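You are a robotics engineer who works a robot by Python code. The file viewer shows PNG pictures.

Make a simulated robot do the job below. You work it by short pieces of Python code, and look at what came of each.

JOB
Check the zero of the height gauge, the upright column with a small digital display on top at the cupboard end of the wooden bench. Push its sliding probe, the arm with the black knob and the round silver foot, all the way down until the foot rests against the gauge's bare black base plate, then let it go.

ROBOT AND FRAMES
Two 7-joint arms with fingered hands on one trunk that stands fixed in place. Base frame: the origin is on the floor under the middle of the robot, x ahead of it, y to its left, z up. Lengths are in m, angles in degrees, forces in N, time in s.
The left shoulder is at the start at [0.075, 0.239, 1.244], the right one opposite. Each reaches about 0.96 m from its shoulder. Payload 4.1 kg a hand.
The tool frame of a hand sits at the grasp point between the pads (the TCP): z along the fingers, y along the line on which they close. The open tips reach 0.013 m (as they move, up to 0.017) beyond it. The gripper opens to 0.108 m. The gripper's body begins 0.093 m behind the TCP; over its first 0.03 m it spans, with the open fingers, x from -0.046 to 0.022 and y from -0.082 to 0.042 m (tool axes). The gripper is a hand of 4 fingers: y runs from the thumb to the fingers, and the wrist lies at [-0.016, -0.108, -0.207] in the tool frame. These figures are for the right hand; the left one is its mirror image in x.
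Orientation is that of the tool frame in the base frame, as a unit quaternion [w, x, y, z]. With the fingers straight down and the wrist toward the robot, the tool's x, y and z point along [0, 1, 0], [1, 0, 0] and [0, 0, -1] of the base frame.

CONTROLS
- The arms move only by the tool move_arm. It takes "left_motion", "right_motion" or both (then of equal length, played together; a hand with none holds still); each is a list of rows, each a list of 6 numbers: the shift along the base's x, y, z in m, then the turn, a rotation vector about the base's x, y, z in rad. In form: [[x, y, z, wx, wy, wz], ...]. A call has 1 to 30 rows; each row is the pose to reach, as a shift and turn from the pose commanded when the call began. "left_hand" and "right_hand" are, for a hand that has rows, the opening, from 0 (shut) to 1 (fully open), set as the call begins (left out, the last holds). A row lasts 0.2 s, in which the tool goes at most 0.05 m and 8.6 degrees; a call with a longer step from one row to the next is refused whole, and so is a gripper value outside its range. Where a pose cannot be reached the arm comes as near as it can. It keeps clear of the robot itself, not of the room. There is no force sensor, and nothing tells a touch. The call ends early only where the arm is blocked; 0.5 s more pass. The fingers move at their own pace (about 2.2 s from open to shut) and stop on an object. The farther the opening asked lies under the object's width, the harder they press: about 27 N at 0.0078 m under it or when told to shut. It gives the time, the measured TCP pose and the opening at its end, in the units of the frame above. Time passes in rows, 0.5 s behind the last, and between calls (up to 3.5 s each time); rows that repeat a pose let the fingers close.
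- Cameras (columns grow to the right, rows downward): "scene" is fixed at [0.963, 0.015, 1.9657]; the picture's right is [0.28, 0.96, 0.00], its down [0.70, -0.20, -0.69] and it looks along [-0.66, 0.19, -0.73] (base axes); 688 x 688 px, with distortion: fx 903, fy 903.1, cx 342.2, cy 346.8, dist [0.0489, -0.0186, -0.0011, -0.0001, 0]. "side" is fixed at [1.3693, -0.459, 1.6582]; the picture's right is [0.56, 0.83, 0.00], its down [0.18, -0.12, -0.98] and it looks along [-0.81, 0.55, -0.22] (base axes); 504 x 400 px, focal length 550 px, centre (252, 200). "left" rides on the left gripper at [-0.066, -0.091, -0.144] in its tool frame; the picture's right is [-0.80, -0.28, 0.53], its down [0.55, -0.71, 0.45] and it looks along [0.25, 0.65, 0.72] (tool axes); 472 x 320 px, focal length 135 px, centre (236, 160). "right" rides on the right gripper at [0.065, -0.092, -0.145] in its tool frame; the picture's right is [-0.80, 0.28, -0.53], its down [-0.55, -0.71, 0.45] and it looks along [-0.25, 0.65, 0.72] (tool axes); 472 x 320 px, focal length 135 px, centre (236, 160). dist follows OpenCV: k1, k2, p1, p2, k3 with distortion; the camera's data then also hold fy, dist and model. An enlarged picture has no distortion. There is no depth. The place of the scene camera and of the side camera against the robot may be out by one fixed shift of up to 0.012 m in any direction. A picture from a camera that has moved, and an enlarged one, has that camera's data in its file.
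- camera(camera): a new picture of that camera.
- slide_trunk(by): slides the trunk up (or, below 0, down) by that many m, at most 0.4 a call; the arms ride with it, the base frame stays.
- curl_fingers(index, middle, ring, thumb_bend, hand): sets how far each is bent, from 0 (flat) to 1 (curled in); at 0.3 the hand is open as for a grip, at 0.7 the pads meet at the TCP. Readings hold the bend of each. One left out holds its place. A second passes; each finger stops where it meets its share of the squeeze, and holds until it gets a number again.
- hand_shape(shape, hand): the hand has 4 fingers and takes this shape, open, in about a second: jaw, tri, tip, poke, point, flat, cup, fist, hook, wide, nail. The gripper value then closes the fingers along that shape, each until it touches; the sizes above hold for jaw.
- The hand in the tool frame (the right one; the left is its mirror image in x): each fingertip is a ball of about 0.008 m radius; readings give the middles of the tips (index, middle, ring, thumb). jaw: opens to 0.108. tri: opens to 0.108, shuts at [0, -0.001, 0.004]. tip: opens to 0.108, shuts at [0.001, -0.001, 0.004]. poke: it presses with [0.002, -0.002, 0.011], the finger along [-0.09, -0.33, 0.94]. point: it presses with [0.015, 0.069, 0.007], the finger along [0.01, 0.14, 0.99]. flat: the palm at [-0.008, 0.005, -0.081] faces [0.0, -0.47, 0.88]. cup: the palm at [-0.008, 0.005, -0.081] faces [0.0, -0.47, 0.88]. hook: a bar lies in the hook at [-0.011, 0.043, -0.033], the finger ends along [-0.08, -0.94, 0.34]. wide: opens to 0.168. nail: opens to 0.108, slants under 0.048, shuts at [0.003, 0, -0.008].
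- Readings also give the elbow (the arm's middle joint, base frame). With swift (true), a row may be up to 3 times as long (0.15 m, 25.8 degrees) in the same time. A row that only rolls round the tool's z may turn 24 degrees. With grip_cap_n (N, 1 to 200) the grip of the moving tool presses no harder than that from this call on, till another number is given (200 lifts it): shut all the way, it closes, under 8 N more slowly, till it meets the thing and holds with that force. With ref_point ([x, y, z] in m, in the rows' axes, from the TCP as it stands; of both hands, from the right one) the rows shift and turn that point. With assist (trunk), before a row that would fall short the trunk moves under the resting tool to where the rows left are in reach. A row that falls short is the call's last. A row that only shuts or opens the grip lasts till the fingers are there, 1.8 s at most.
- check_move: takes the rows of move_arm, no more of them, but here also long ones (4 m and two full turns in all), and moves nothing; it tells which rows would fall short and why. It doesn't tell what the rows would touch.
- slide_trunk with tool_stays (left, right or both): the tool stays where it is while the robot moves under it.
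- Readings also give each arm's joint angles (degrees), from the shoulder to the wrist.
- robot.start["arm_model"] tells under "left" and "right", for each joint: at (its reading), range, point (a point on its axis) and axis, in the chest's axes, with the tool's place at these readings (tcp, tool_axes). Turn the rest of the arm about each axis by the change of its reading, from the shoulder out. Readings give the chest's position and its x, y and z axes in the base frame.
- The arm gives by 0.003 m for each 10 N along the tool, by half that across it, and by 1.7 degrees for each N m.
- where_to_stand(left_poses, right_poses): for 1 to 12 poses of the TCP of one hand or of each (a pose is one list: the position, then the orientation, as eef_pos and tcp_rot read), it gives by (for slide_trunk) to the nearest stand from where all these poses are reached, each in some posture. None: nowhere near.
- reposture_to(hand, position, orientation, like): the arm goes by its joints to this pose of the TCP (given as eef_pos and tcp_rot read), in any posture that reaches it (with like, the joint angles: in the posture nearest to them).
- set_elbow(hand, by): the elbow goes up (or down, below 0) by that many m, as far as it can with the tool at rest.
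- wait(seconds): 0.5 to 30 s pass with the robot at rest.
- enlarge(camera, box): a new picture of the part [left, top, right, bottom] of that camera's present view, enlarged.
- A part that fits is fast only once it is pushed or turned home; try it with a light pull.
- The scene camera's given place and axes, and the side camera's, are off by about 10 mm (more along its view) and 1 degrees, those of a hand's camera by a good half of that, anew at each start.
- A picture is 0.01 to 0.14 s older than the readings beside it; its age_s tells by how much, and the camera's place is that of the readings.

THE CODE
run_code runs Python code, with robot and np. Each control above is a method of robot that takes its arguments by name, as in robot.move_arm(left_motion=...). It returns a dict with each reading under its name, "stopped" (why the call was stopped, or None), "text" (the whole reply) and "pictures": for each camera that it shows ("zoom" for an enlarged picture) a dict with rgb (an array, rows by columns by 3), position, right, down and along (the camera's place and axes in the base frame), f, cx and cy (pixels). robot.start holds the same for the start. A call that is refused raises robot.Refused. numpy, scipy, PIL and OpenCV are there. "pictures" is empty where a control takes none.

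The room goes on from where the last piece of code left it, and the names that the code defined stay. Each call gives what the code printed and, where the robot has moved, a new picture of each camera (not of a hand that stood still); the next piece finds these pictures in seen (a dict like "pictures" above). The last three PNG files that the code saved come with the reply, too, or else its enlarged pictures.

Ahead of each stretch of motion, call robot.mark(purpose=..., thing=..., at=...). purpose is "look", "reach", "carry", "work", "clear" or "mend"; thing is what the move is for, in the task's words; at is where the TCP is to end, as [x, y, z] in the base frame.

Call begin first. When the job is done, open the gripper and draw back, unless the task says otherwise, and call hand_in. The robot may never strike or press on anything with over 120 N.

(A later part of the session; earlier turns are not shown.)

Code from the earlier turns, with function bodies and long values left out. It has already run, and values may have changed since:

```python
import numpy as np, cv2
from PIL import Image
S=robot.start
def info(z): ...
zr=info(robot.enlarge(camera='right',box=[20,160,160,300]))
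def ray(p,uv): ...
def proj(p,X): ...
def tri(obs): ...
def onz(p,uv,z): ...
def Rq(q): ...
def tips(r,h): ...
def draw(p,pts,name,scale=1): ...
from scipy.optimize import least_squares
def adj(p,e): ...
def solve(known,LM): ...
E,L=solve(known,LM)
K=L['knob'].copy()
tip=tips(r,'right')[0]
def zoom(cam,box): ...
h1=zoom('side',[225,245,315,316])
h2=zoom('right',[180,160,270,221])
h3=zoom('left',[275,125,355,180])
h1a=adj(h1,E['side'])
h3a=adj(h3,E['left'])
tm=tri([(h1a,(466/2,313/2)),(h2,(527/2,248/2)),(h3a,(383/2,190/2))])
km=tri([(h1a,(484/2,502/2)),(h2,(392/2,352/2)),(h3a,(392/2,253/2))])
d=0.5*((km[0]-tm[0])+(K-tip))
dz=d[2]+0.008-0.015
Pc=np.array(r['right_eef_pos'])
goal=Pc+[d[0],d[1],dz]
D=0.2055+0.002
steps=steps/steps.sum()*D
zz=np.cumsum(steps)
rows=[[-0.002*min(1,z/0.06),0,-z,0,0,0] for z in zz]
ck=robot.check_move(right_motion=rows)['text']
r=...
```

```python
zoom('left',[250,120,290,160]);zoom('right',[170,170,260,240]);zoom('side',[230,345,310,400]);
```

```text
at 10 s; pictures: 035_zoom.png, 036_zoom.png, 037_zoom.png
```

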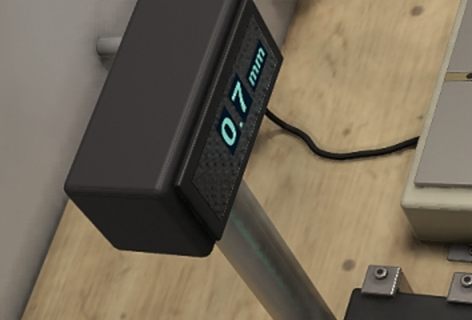

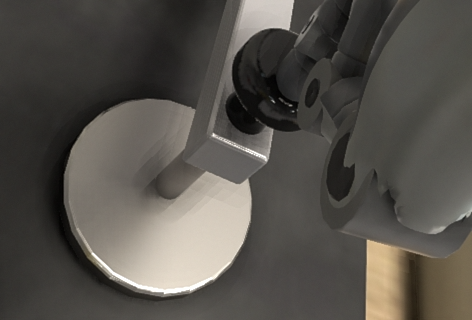

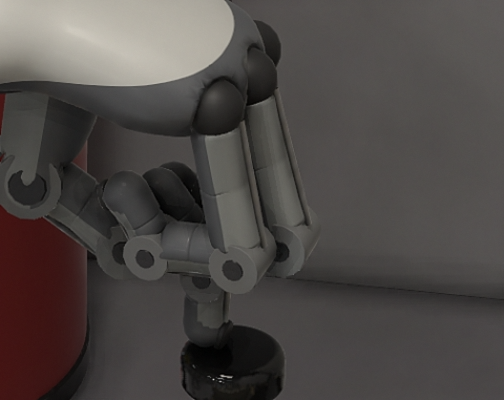

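```python
goal2=goal+[-0.002,0,-D]+np.array([0.003,0.003,-0.003])
robot.mark(purpose='work',thing='sliding probe of the height gauge, seat the foot on the base plate',at=goal2.round(4).tolist())
r=robot.move_arm(right_motion=[[0.0015,0.0015,-0.0015,0,0,0],[0.003,0.003,-0.003,0,0,0]]);print(r['text']);print(tips(r,'right')[0].round(4))
zoom('left',[250,120,290,160]);zoom('right',[170,170,260,240]);zoom('side',[230,345,310,400]);
```

```text
time: 10.5
left_eef_pos: [0.3797, 0.3053, 1.5821]
left_tcp_rot: [0.001, 0.707, 0.707, -0.002]
left_finger_gap: 0.1075
left_shape: jaw
left_bend: [0.3, 0.3, 0.3, 0.3]
left_fingertips: [[-0.0093, 0.0612, 0.0044], [0.01, 0.0612, 0.0039], [0.0285, 0.0617, -0.0004], [0.0071, -0.0614, 0.0018]]
left_joint angles: [14.6, 145.9, 38.8, 90.0, 137.8, -92.1, 35.0]
left_elbow: [0.0351, 0.4374, 1.5695]
right_eef_pos: [0.5643, 0.1359, 1.0587]
right_tcp_rot: [0.056, 0.419, 0.898, 0.12]
right_finger_gap: 0.0
right_shape: poke
right_bend: [0.71, 0.93, 0.95, 1.0]
right_fingertips: [[0.003, -0.0021, 0.003], [-0.0091, -0.0041, -0.0515], [-0.0271, -0.0086, -0.0602], [0.0063, -0.0044, -0.0435]]
right_joint angles: [83.3, 33.6, -84.8, 121.3, 29.0, -63.5, 82.6]
right_elbow: [0.4672, -0.3224, 1.2409]
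right joints allow a turn about the tool's z of: [100.0, -50.0]
trunk travel left (down, up): [-0.75, 0.19]
chest position: [0.0032, 0.0014, 1.2423]
chest axes: [[1.0, 0.0, -0.0024], [0.0, 1.0, -0.0009], [0.0024, 0.0009, 1.0]]
[0.5614 0.1374 1.0553]
at 10 s; pictures: scene, right, side, 039_zoom.png, 040_zoom.png, 041_zoom.png
```

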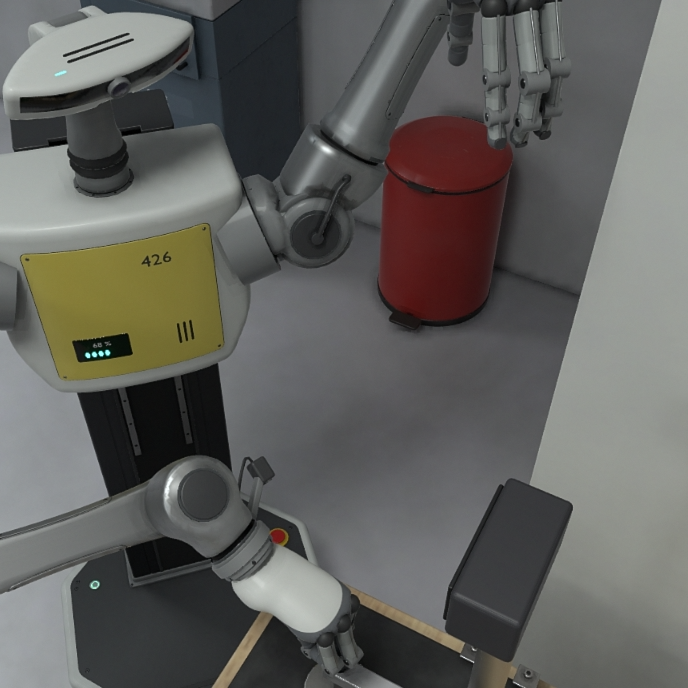

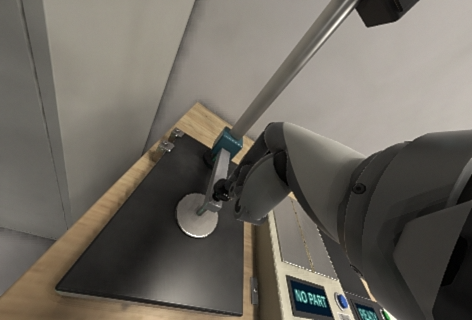

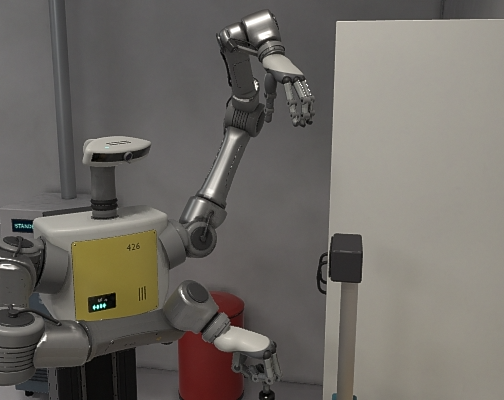

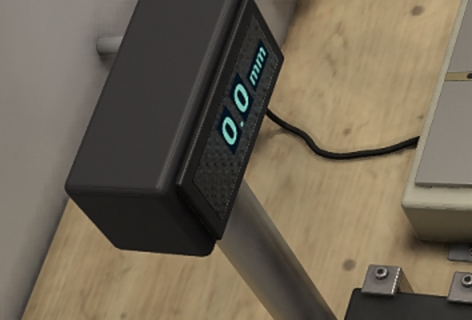

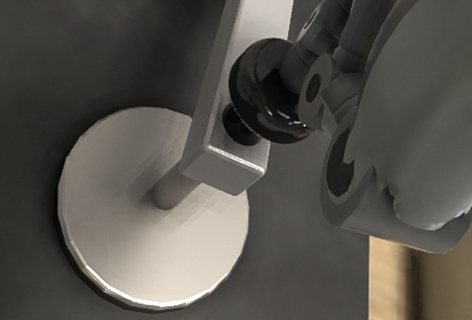

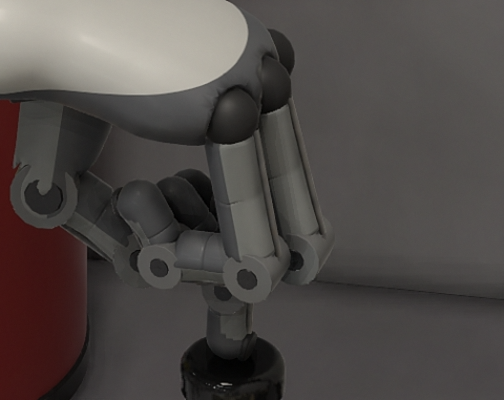

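```python
dl=np.array([-0.03,-0.11,0.22]);C1=np.array([0,0,0.13]);n=9;rows=[]
for i in range(1,n+1):
    t=i/n;s=t*t*(3-2*t)
    rows.append(list(2*s*(1-s)*C1+s*s*dl)+[0,0,0])
A=np.array([[0]*6]+rows);print(np.linalg.norm(np.diff(A[:,:3],axis=0),axis=1).round(3))
ck=robot.check_move(right_motion=rows)['text'];print(ck)
if ck.startswith('every row'):
    robot.mark(purpose='clear',thing='sliding probe of the height gauge',at=(goal2+dl).round(4).tolist())
    r=robot.move_arm(right_motion=rows,right_hand=1.0);print(r['text'])
    zoom('left',[250,120,290,160]);zoom('left',[240,120,370,220]);zoom('right',[90,60,290,300]);
```

```text
[0.009 0.023 0.033 0.039 0.041 0.04  0.036 0.026 0.01 ]
every row is in reach
right fingertips at the last pose, as now bent (base frame): [[0.531, 0.028, 1.272], [0.526, 0.009, 1.324], [0.533, -0.009, 1.331], [0.518, 0.021, 1.317]]
time: 12.8
left_eef_pos: [0.3813, 0.3037, 1.5812]
left_tcp_rot: [0.0, 0.707, 0.707, -0.002]
left_finger_gap: 0.1075
left_shape: jaw
left_bend: [0.3, 0.3, 0.3, 0.3]
left_fingertips: [[-0.0093, 0.0612, 0.0044], [0.01, 0.0612, 0.0039], [0.0285, 0.0617, -0.0004], [0.0071, -0.0614, 0.0018]]
left_joint angles: [14.6, 145.7, 38.9, 90.3, 137.7, -92.0, 35.2]
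left_elbow: [0.0378, 0.4374, 1.5663]
right_eef_pos: [0.5336, 0.0259, 1.2747]
right_tcp_rot: [0.056, 0.419, 0.899, 0.12]
right_finger_gap: 0.0
right_shape: poke
right_bend: [0.71, 0.93, 0.95, 1.0]
right_fingertips: [[0.003, -0.0021, 0.003], [-0.0091, -0.0041, -0.0515], [-0.0271, -0.0086, -0.0602], [0.0063, -0.0044, -0.0435]]
right_joint angles: [102.0, 58.4, -69.5, 133.8, 65.8, -62.2, 71.4]
right_elbow: [0.3894, -0.4283, 1.4091]
right joints allow a turn about the tool's z of: [110.0, -230.0]
trunk travel left (down, up): [-0.75, 0.19]
chest position: [0.0047, 0.0003, 1.2421]
chest axes: [[1.0, 0.0, -0.0028], [0.0, 1.0, -0.0006], [0.0028, 0.0006, 1.0]]
at 13 s; pictures: scene, right, side, 045_zoom.png, 046_zoom.png, 047_zoom.png
```

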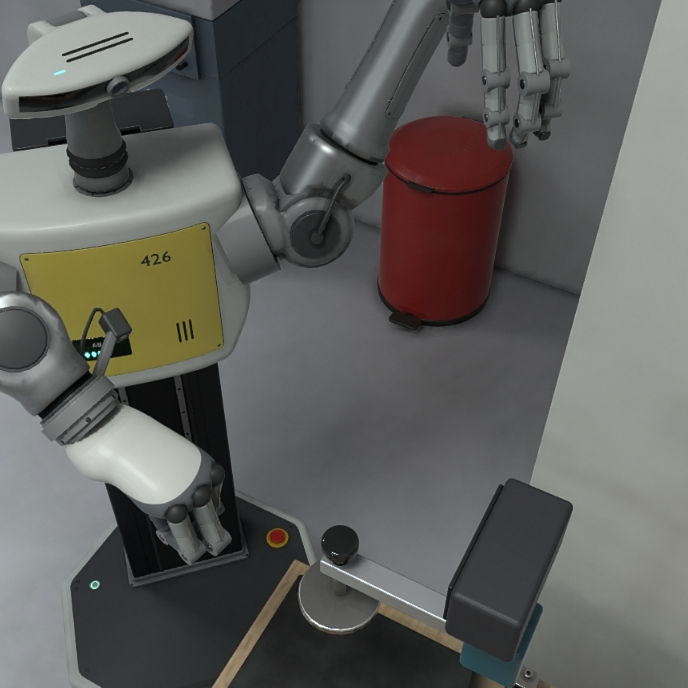

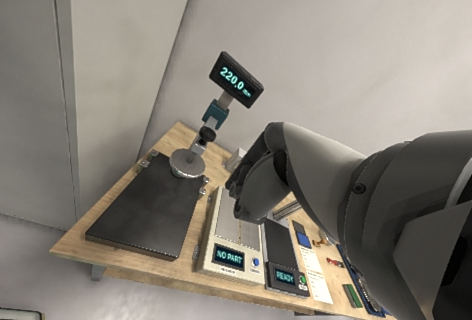

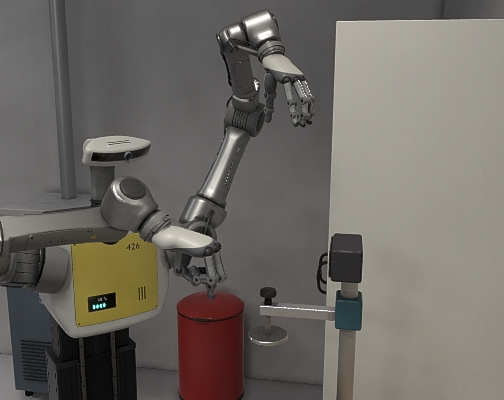

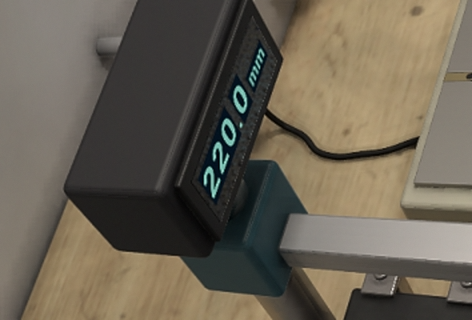

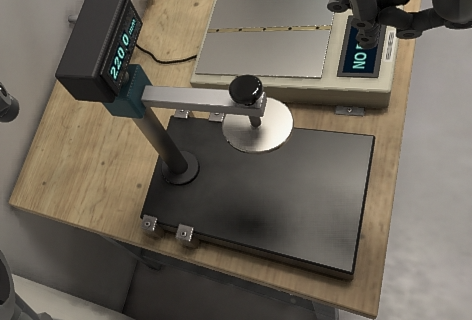

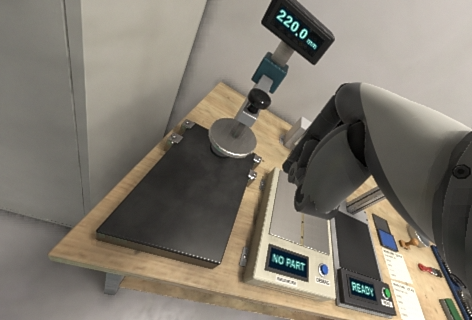

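```python
A_=np.array(Image.open('037_zoom.png').convert('RGB'));B_=np.array(Image.open('041_zoom.png').convert('RGB'))
cr=lambda I:cv2.resize(np.clip(I[300:400,170:300].astype(float)*2,0,255).astype(np.uint8),None,fx=4,fy=4,interpolation=cv2.INTER_CUBIC)
Image.fromarray(np.hstack([cr(A_),cr(B_)])).save('a.png')
for x in (262,268,274):
    o=[]
    for I in (A_,B_):
        col=cv2.GaussianBlur(I.astype(float).mean(2),(0,0),0.8)[315:375,x];th=(col[:6].mean()+col[-12:].min())/2
        i=np.argmax(col<th);o.append(315+i-1+(col[i-1]-th)/(col[i-1]-col[i]))
    print(x,np.round(o,1))
sd=adj(dict(S['pictures']['side']),E['side'])
print('px per mm',((proj(sd,K-[0,0,0.221])-proj(sd,K-[0,0,0.220]))*504/80).round(2))
print('foot underside at 0.0:',round(L['foot'][2]-0.008-0.22,3),' plate top:',L['c1'][2].round(3))
```

```text
Traceback (most recent call last):
  File "code14", line 2, in <module>
    A_=np.array(Image.open('037_zoom.png').convert('RGB'));B_=np.array(Image.open('041_zoom.png').convert('RGB'))
                ~~~~~~~~~~^^^^^^^^^^^^^^^^
FileNotFoundError: [Errno 2] No such file or directory: '037_zoom.png'
at 13 s; pictures: none, as the robot has not moved
```

```python
import os
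print(os.getcwd(),sorted(os.listdir('.')))
print('foot underside at 0.0:',round(L['foot'][2]-0.008-0.22,3),' plate top:',L['c1'][2].round(3))
```

```text
/workdir/runs/start0 ['.link', '.mark', '.new', '.shown', 'a.png', 'b.png', 'c.png', 'now.json', 'pics', 'printed.txt']
foot underside at 0.0: 0.951  plate top: 0.96
at 13 s; pictures: none, as the robot has not moved
```

```python
print(sorted(os.listdir('pics'))[-30:])
A_=np.array(Image.open('pics/037_zoom.png').convert('RGB'));B_=np.array(Image.open('pics/041_zoom.png').convert('RGB'))
cr=lambda I:cv2.resize(np.clip(I[300:400,170:300].astype(float)*2,0,255).astype(np.uint8),None,fx=4,fy=4,interpolation=cv2.INTER_CUBIC)
Image.fromarray(np.hstack([cr(A_),cr(B_)])).save('a.png')
for x in (262,268,274):
    o=[]
    for I in (A_,B_):
        col=cv2.GaussianBlur(I.astype(float).mean(2),(0,0),0.8)[315:375,x];th=(col[:6].mean()+col[-12:].min())/2
        i=np.argmax(col<th);o.append(315+i-1+(col[i-1]-th)/(col[i-1]-col[i]))
    print(x,np.round(o,1))
sd=adj(dict(S['pictures']['side']),E['side'])
print('px per mm',((proj(sd,K-[0,0,0.221])-proj(sd,K-[0,0,0.220]))*504/80).round(2))
```

```text
['037_zoom.json', '037_zoom.png', '039_zoom.json', '039_zoom.png', '040_zoom.json', '040_zoom.png', '041_zoom.json', '041_zoom.png', '042_left.json', '042_left.png', '042_right.json', '042_right.png', '042_scene.json', '042_scene.png', '042_side.json', '042_side.png', '045_zoom.json', '045_zoom.png', '046_zoom.json', '046_zoom.png', '047_zoom.json', '047_zoom.png', '048_left.json', '048_left.png', '048_right.json', '048_right.png', '048_scene.json', '048_scene.png', '048_side.json', '048_side.png']
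262 [331.4 338.8]
268 [334.6 342.2]
274 [339.4 346.8]
px per mm [-0.03  2.83]
at 13 s; pictures: a.png
```

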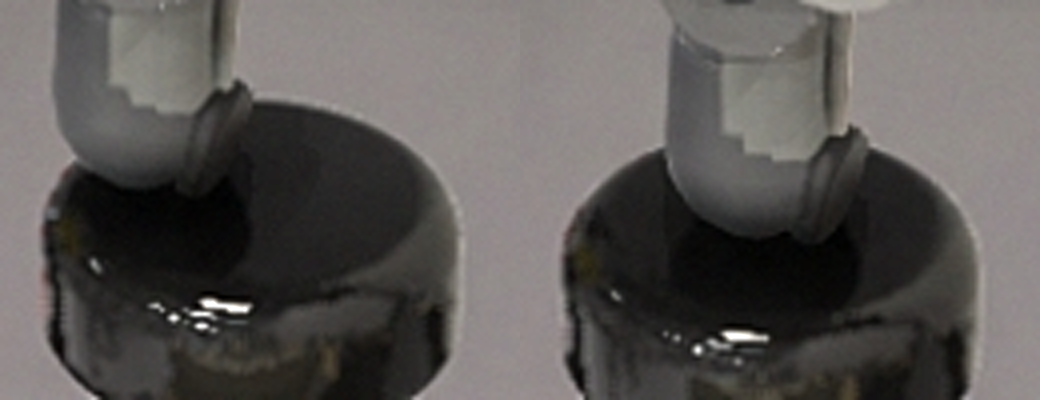

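```python
import json
print(sorted(f for f in os.listdir('pics') if f.endswith('png')))
def load(n):
    p=json.load(open(f'pics/{n}.json'));p['rgb']=np.array(Image.open(f'pics/{n}.png').convert('RGB'));return p
f1=load('036_zoom');f2=load('040_zoom')
print({k:v for k,v in f1.items() if k!='rgb'});print({k:v for k,v in f2.items() if k!='rgb'})
def cr(I,b,s=4,g=0.6): return cv2.resize((255*(I[b[1]:b[3],b[0]:b[2]]/255.)**g).astype(np.uint8),None,fx=s,fy=s,interpolation=cv2.INTER_CUBIC)
Image.fromarray(cr(f1['rgb'],(30,80,280,320))).save('a.png')
Image.fromarray(cr(f2['rgb'],(30,80,280,320))).save('b.png')
```

```text
['000_left.png', '000_right.png', '000_scene.png', '000_side.png', '001_left.png', '001_right.png', '001_scene.png', '001_side.png', '002_zoom.png', '003_zoom.png', '004_zoom.png', '005_zoom.png', '006_zoom.png', '007_zoom.png', '008_zoom.png', '009_zoom.png', '010_zoom.png', '011_zoom.png', '012_zoom.png', '013_zoom.png', '017_left.png', '017_right.png', '017_scene.png', '017_side.png', '021_left.png', '021_right.png', '021_scene.png', '021_side.png', '022_zoom.png', '023_zoom.png', '024_zoom.png', '026_zoom.png', '027_zoom.png', '028_left.png', '028_right.png', '028_scene.png', '028_side.png', '031_zoom.png', '032_zoom.png', '033_zoom.png', '034_left.png', '034_right.png', '034_scene.png', '034_side.png', '035_zoom.png', '036_zoom.png', '037_zoom.png', '039_zoom.png', '040_zoom.png', '041_zoom.png', '042_left.png', '042_right.png', '042_scene.png', '042_side.png', '045_zoom.png', '046_zoom.png', '047_zoom.png', '048_left.png', '048_right.png', '048_scene.png', '048_side.png']
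{'position': [0.4209, 0.1017, 1.1771], 'right': [0.6164, -0.5236, 0.5881], 'down': [-0.0783, -0.784, -0.6159], 'along': [0.7836, 0.3335, -0.5241], 'f': 617.1, 'cx': 332.0, 'cy': -45.7, 'age_s': 0.046}
{'position': [0.4244, 0.104, 1.1741], 'right': [0.6169, -0.5232, 0.5881], 'down': [-0.0777, -0.784, -0.6159], 'along': [0.7832, 0.3343, -0.5243], 'f': 617.1, 'cx': 332.0, 'cy': -45.7, 'age_s': 0.046}
at 13 s; pictures: a.png, b.png
```

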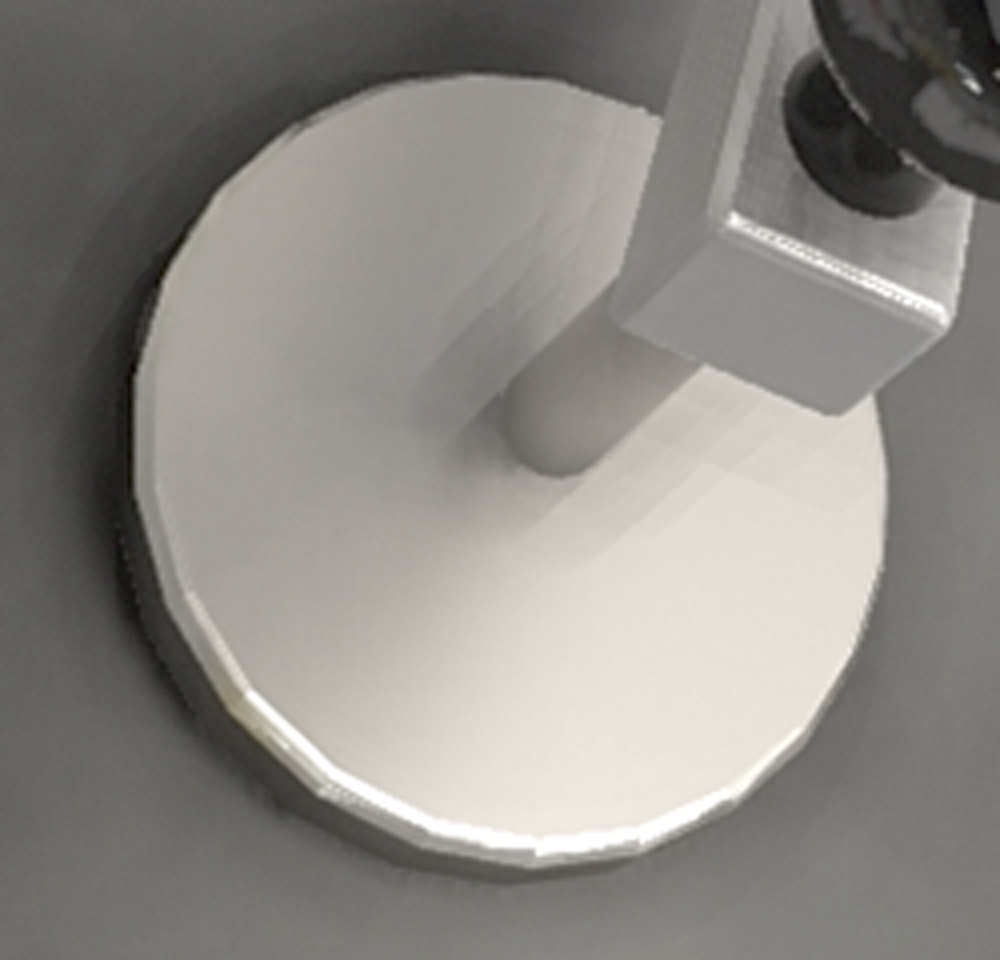

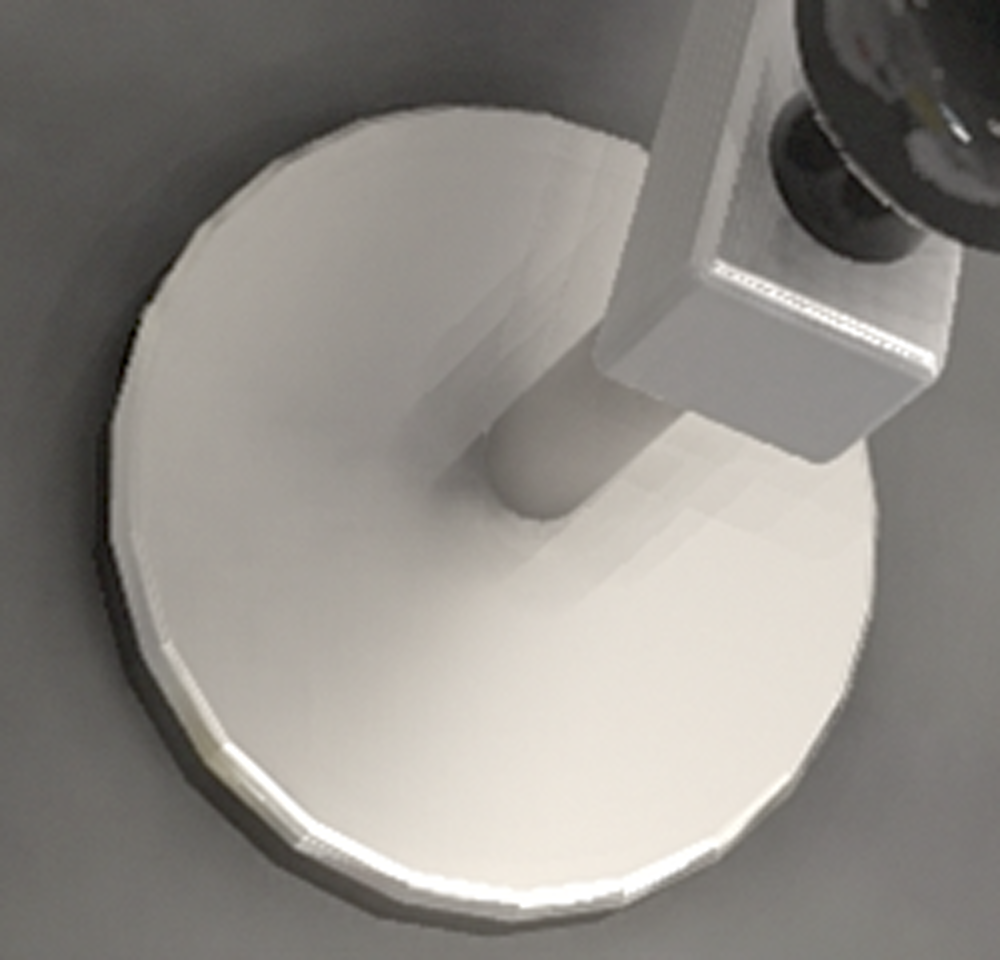

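```python
g1=load('042_right');g2=load('048_right');g0=load('021_right')
n1=zoom('right',[75,140,215,270]);n2=zoom('left',[265,145,365,215])
def up(p,b,s,g=0.7):
    q=dict(p);q['rgb']=cr(p['rgb'],b,s,g);q['f']=p['f']*s;q['cx']=(p['cx']-b[0])*s;q['cy']=(p['cy']-b[1])*s;return q
u1=up(g1,(45,120,265,320),5);u2=up(n1,(0,0,472,320),2);u3=up(n2,(0,0,472,320),2)
for q,nm in((u1,'a'),(u2,'b'),(u3,'c')):Image.fromarray(q['rgb']).save(nm+'.png')
```

```text
at 13 s; pictures: a.png, b.png, c.png
```

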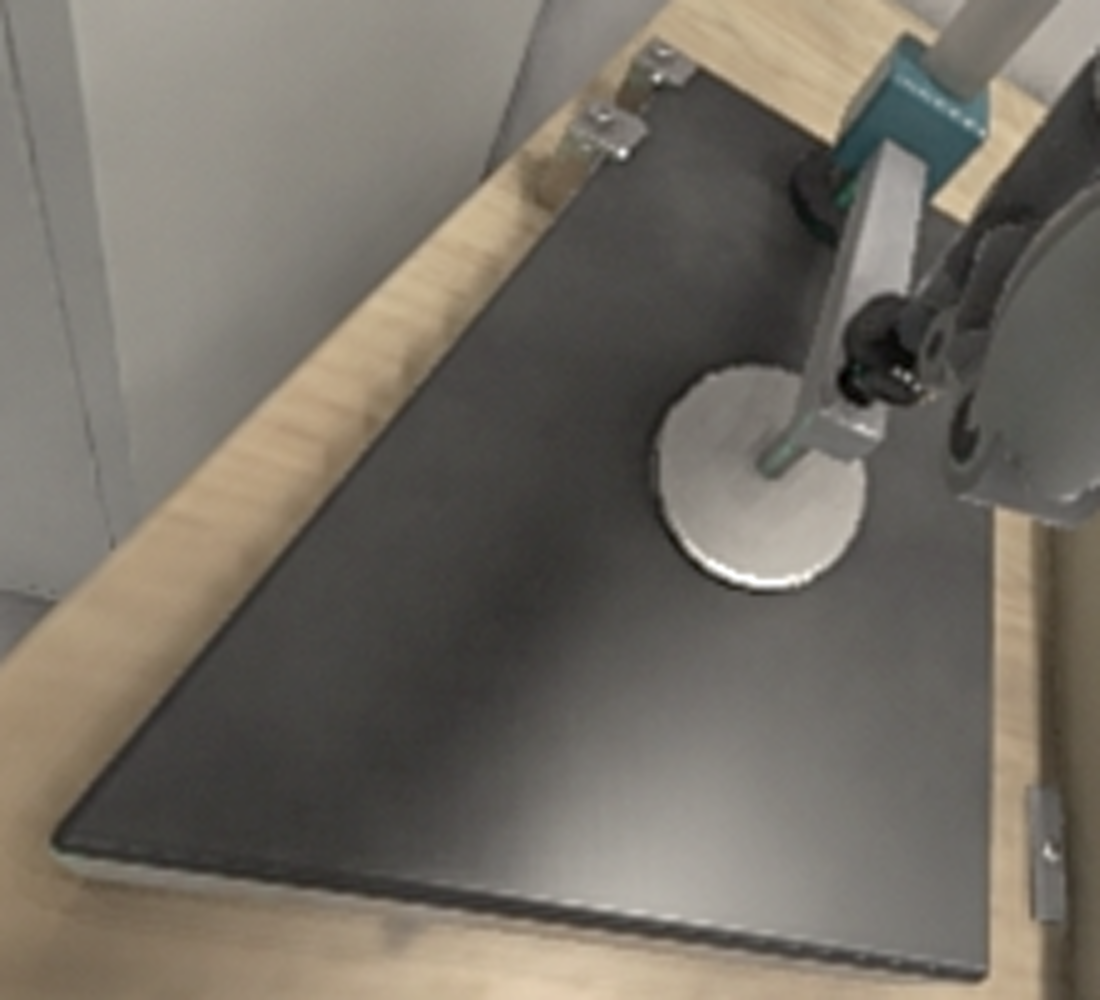

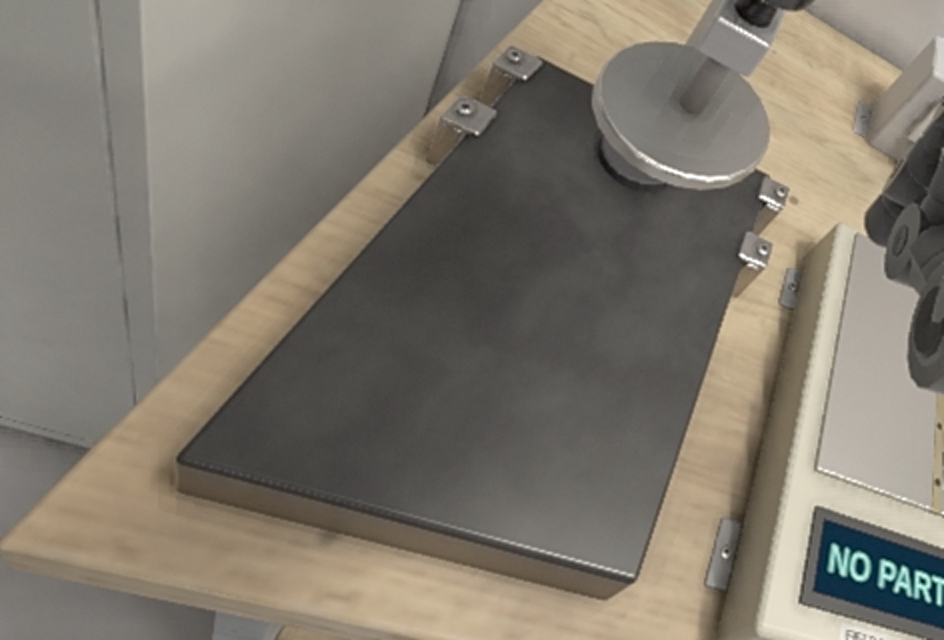

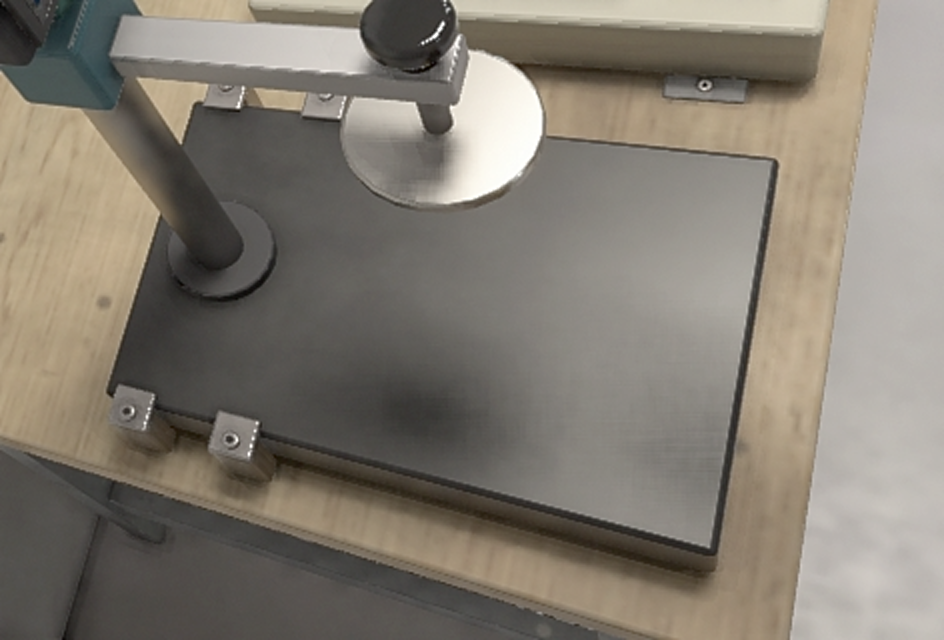

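```python
# points: c1,c2 front corners, c3,c4 back corners, fu = foot top (raised), fd = foot top (pushed down)
O=[('r',u1,'c1',(53,840),3),('r',u1,'c2',(989,971),3),('r',u1,'fd',(770,466),3),
('r',f2,'fd',(30+541/4,80+466/4),1.5),
('r',u2,'c1',(177,460),2),('r',u2,'c2',(636,579),2),('r',u2,'c3',(768,173),3),('r',u2,'fu',(692,103),2),
('r',zr,'c1',(111,296),1.5),('r',zr,'c2',(327,201),1.5),('r',zr,'c3',(297,27),1.5),
('r',h2,'fu',(148/2,588/2),2),
('l',u3,'c1',(714,550),2),('l',u3,'c2',(777,160),2),('l',u3,'c3',(195,103),2),('l',u3,'c4',(107,390),2),('l',u3,'fu',(439,122),2)]
def pts(x):
    cx,cy,yaw,w_,l_,z,fx,fy,zu,zd_=x[:10];e1=np.array([np.cos(yaw),np.sin(yaw),0]);e2=np.array([e1[1],-e1[0],0]);c=np.array([cx,cy,z])
    return dict(c1=c,c2=c+w_*e2,c3=c+w_*e2+l_*e1,c4=c+l_*e1,fu=np.array([fx,fy,z+zu]),fd=np.array([fx,fy,z+zd_]))
def mount(p,e):
    M=np.array([p['right'],p['down'],p['along']]).T
    return adj(p,np.r_[M@e[:3],M@e[3:]])
def res(x):
    P=pts(x);r_=list(x[10:13]/0.004)+list(x[13:16]/0.007)+list(x[16:19]/0.004)+list(x[19:22]/0.007)
    for k,p,n_,uv,s in O:r_+=list((proj(mount(p,x[10:16] if k=='r' else x[16:22]),P[n_])-uv)/s)
    r_+=[(x[8]-x[9]-0.2219)/0.001]
    return np.array(r_)
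o=least_squares(res,np.r_[0.41,0.13,0.8,0.21,0.3,0.955,0.56,0.137,0.228,0.008,np.zeros(12)],loss='soft_l1')
sg=np.sqrt(np.diag(np.linalg.inv(o.jac.T@o.jac)));print(o.x[:10].round(4),sg[:10].round(4),o.cost,np.abs(o.fun).max())
print('foot top over plate when down: %.1f +- %.1f mm'%(o.x[9]*1e3,sg[9]*1e3))
ze=zoom('side',[245,320,295,352]);print(ze['f'],ze['cx'],ze['cy'])
```

```text
[0.4067 0.1358 0.7921 0.2151 0.317  0.9428 0.5618 0.1397 0.2312 0.009 ] [0.0024 0.0026 0.0056 0.0014 0.0022 0.0042 0.0027 0.0024 0.003  0.0031] 7.903263560590033 2.860435767009934
foot top over plate when down: 9.0 +- 3.1 mm
5538.9 70.6 -1170.9
at 13 s; pictures: 051_zoom.png
```

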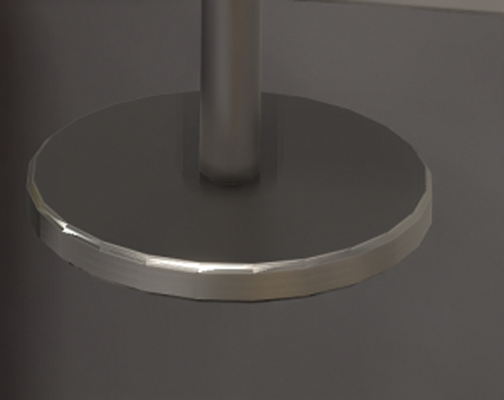

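Request:
hand_in()

```text
Handed in.
```

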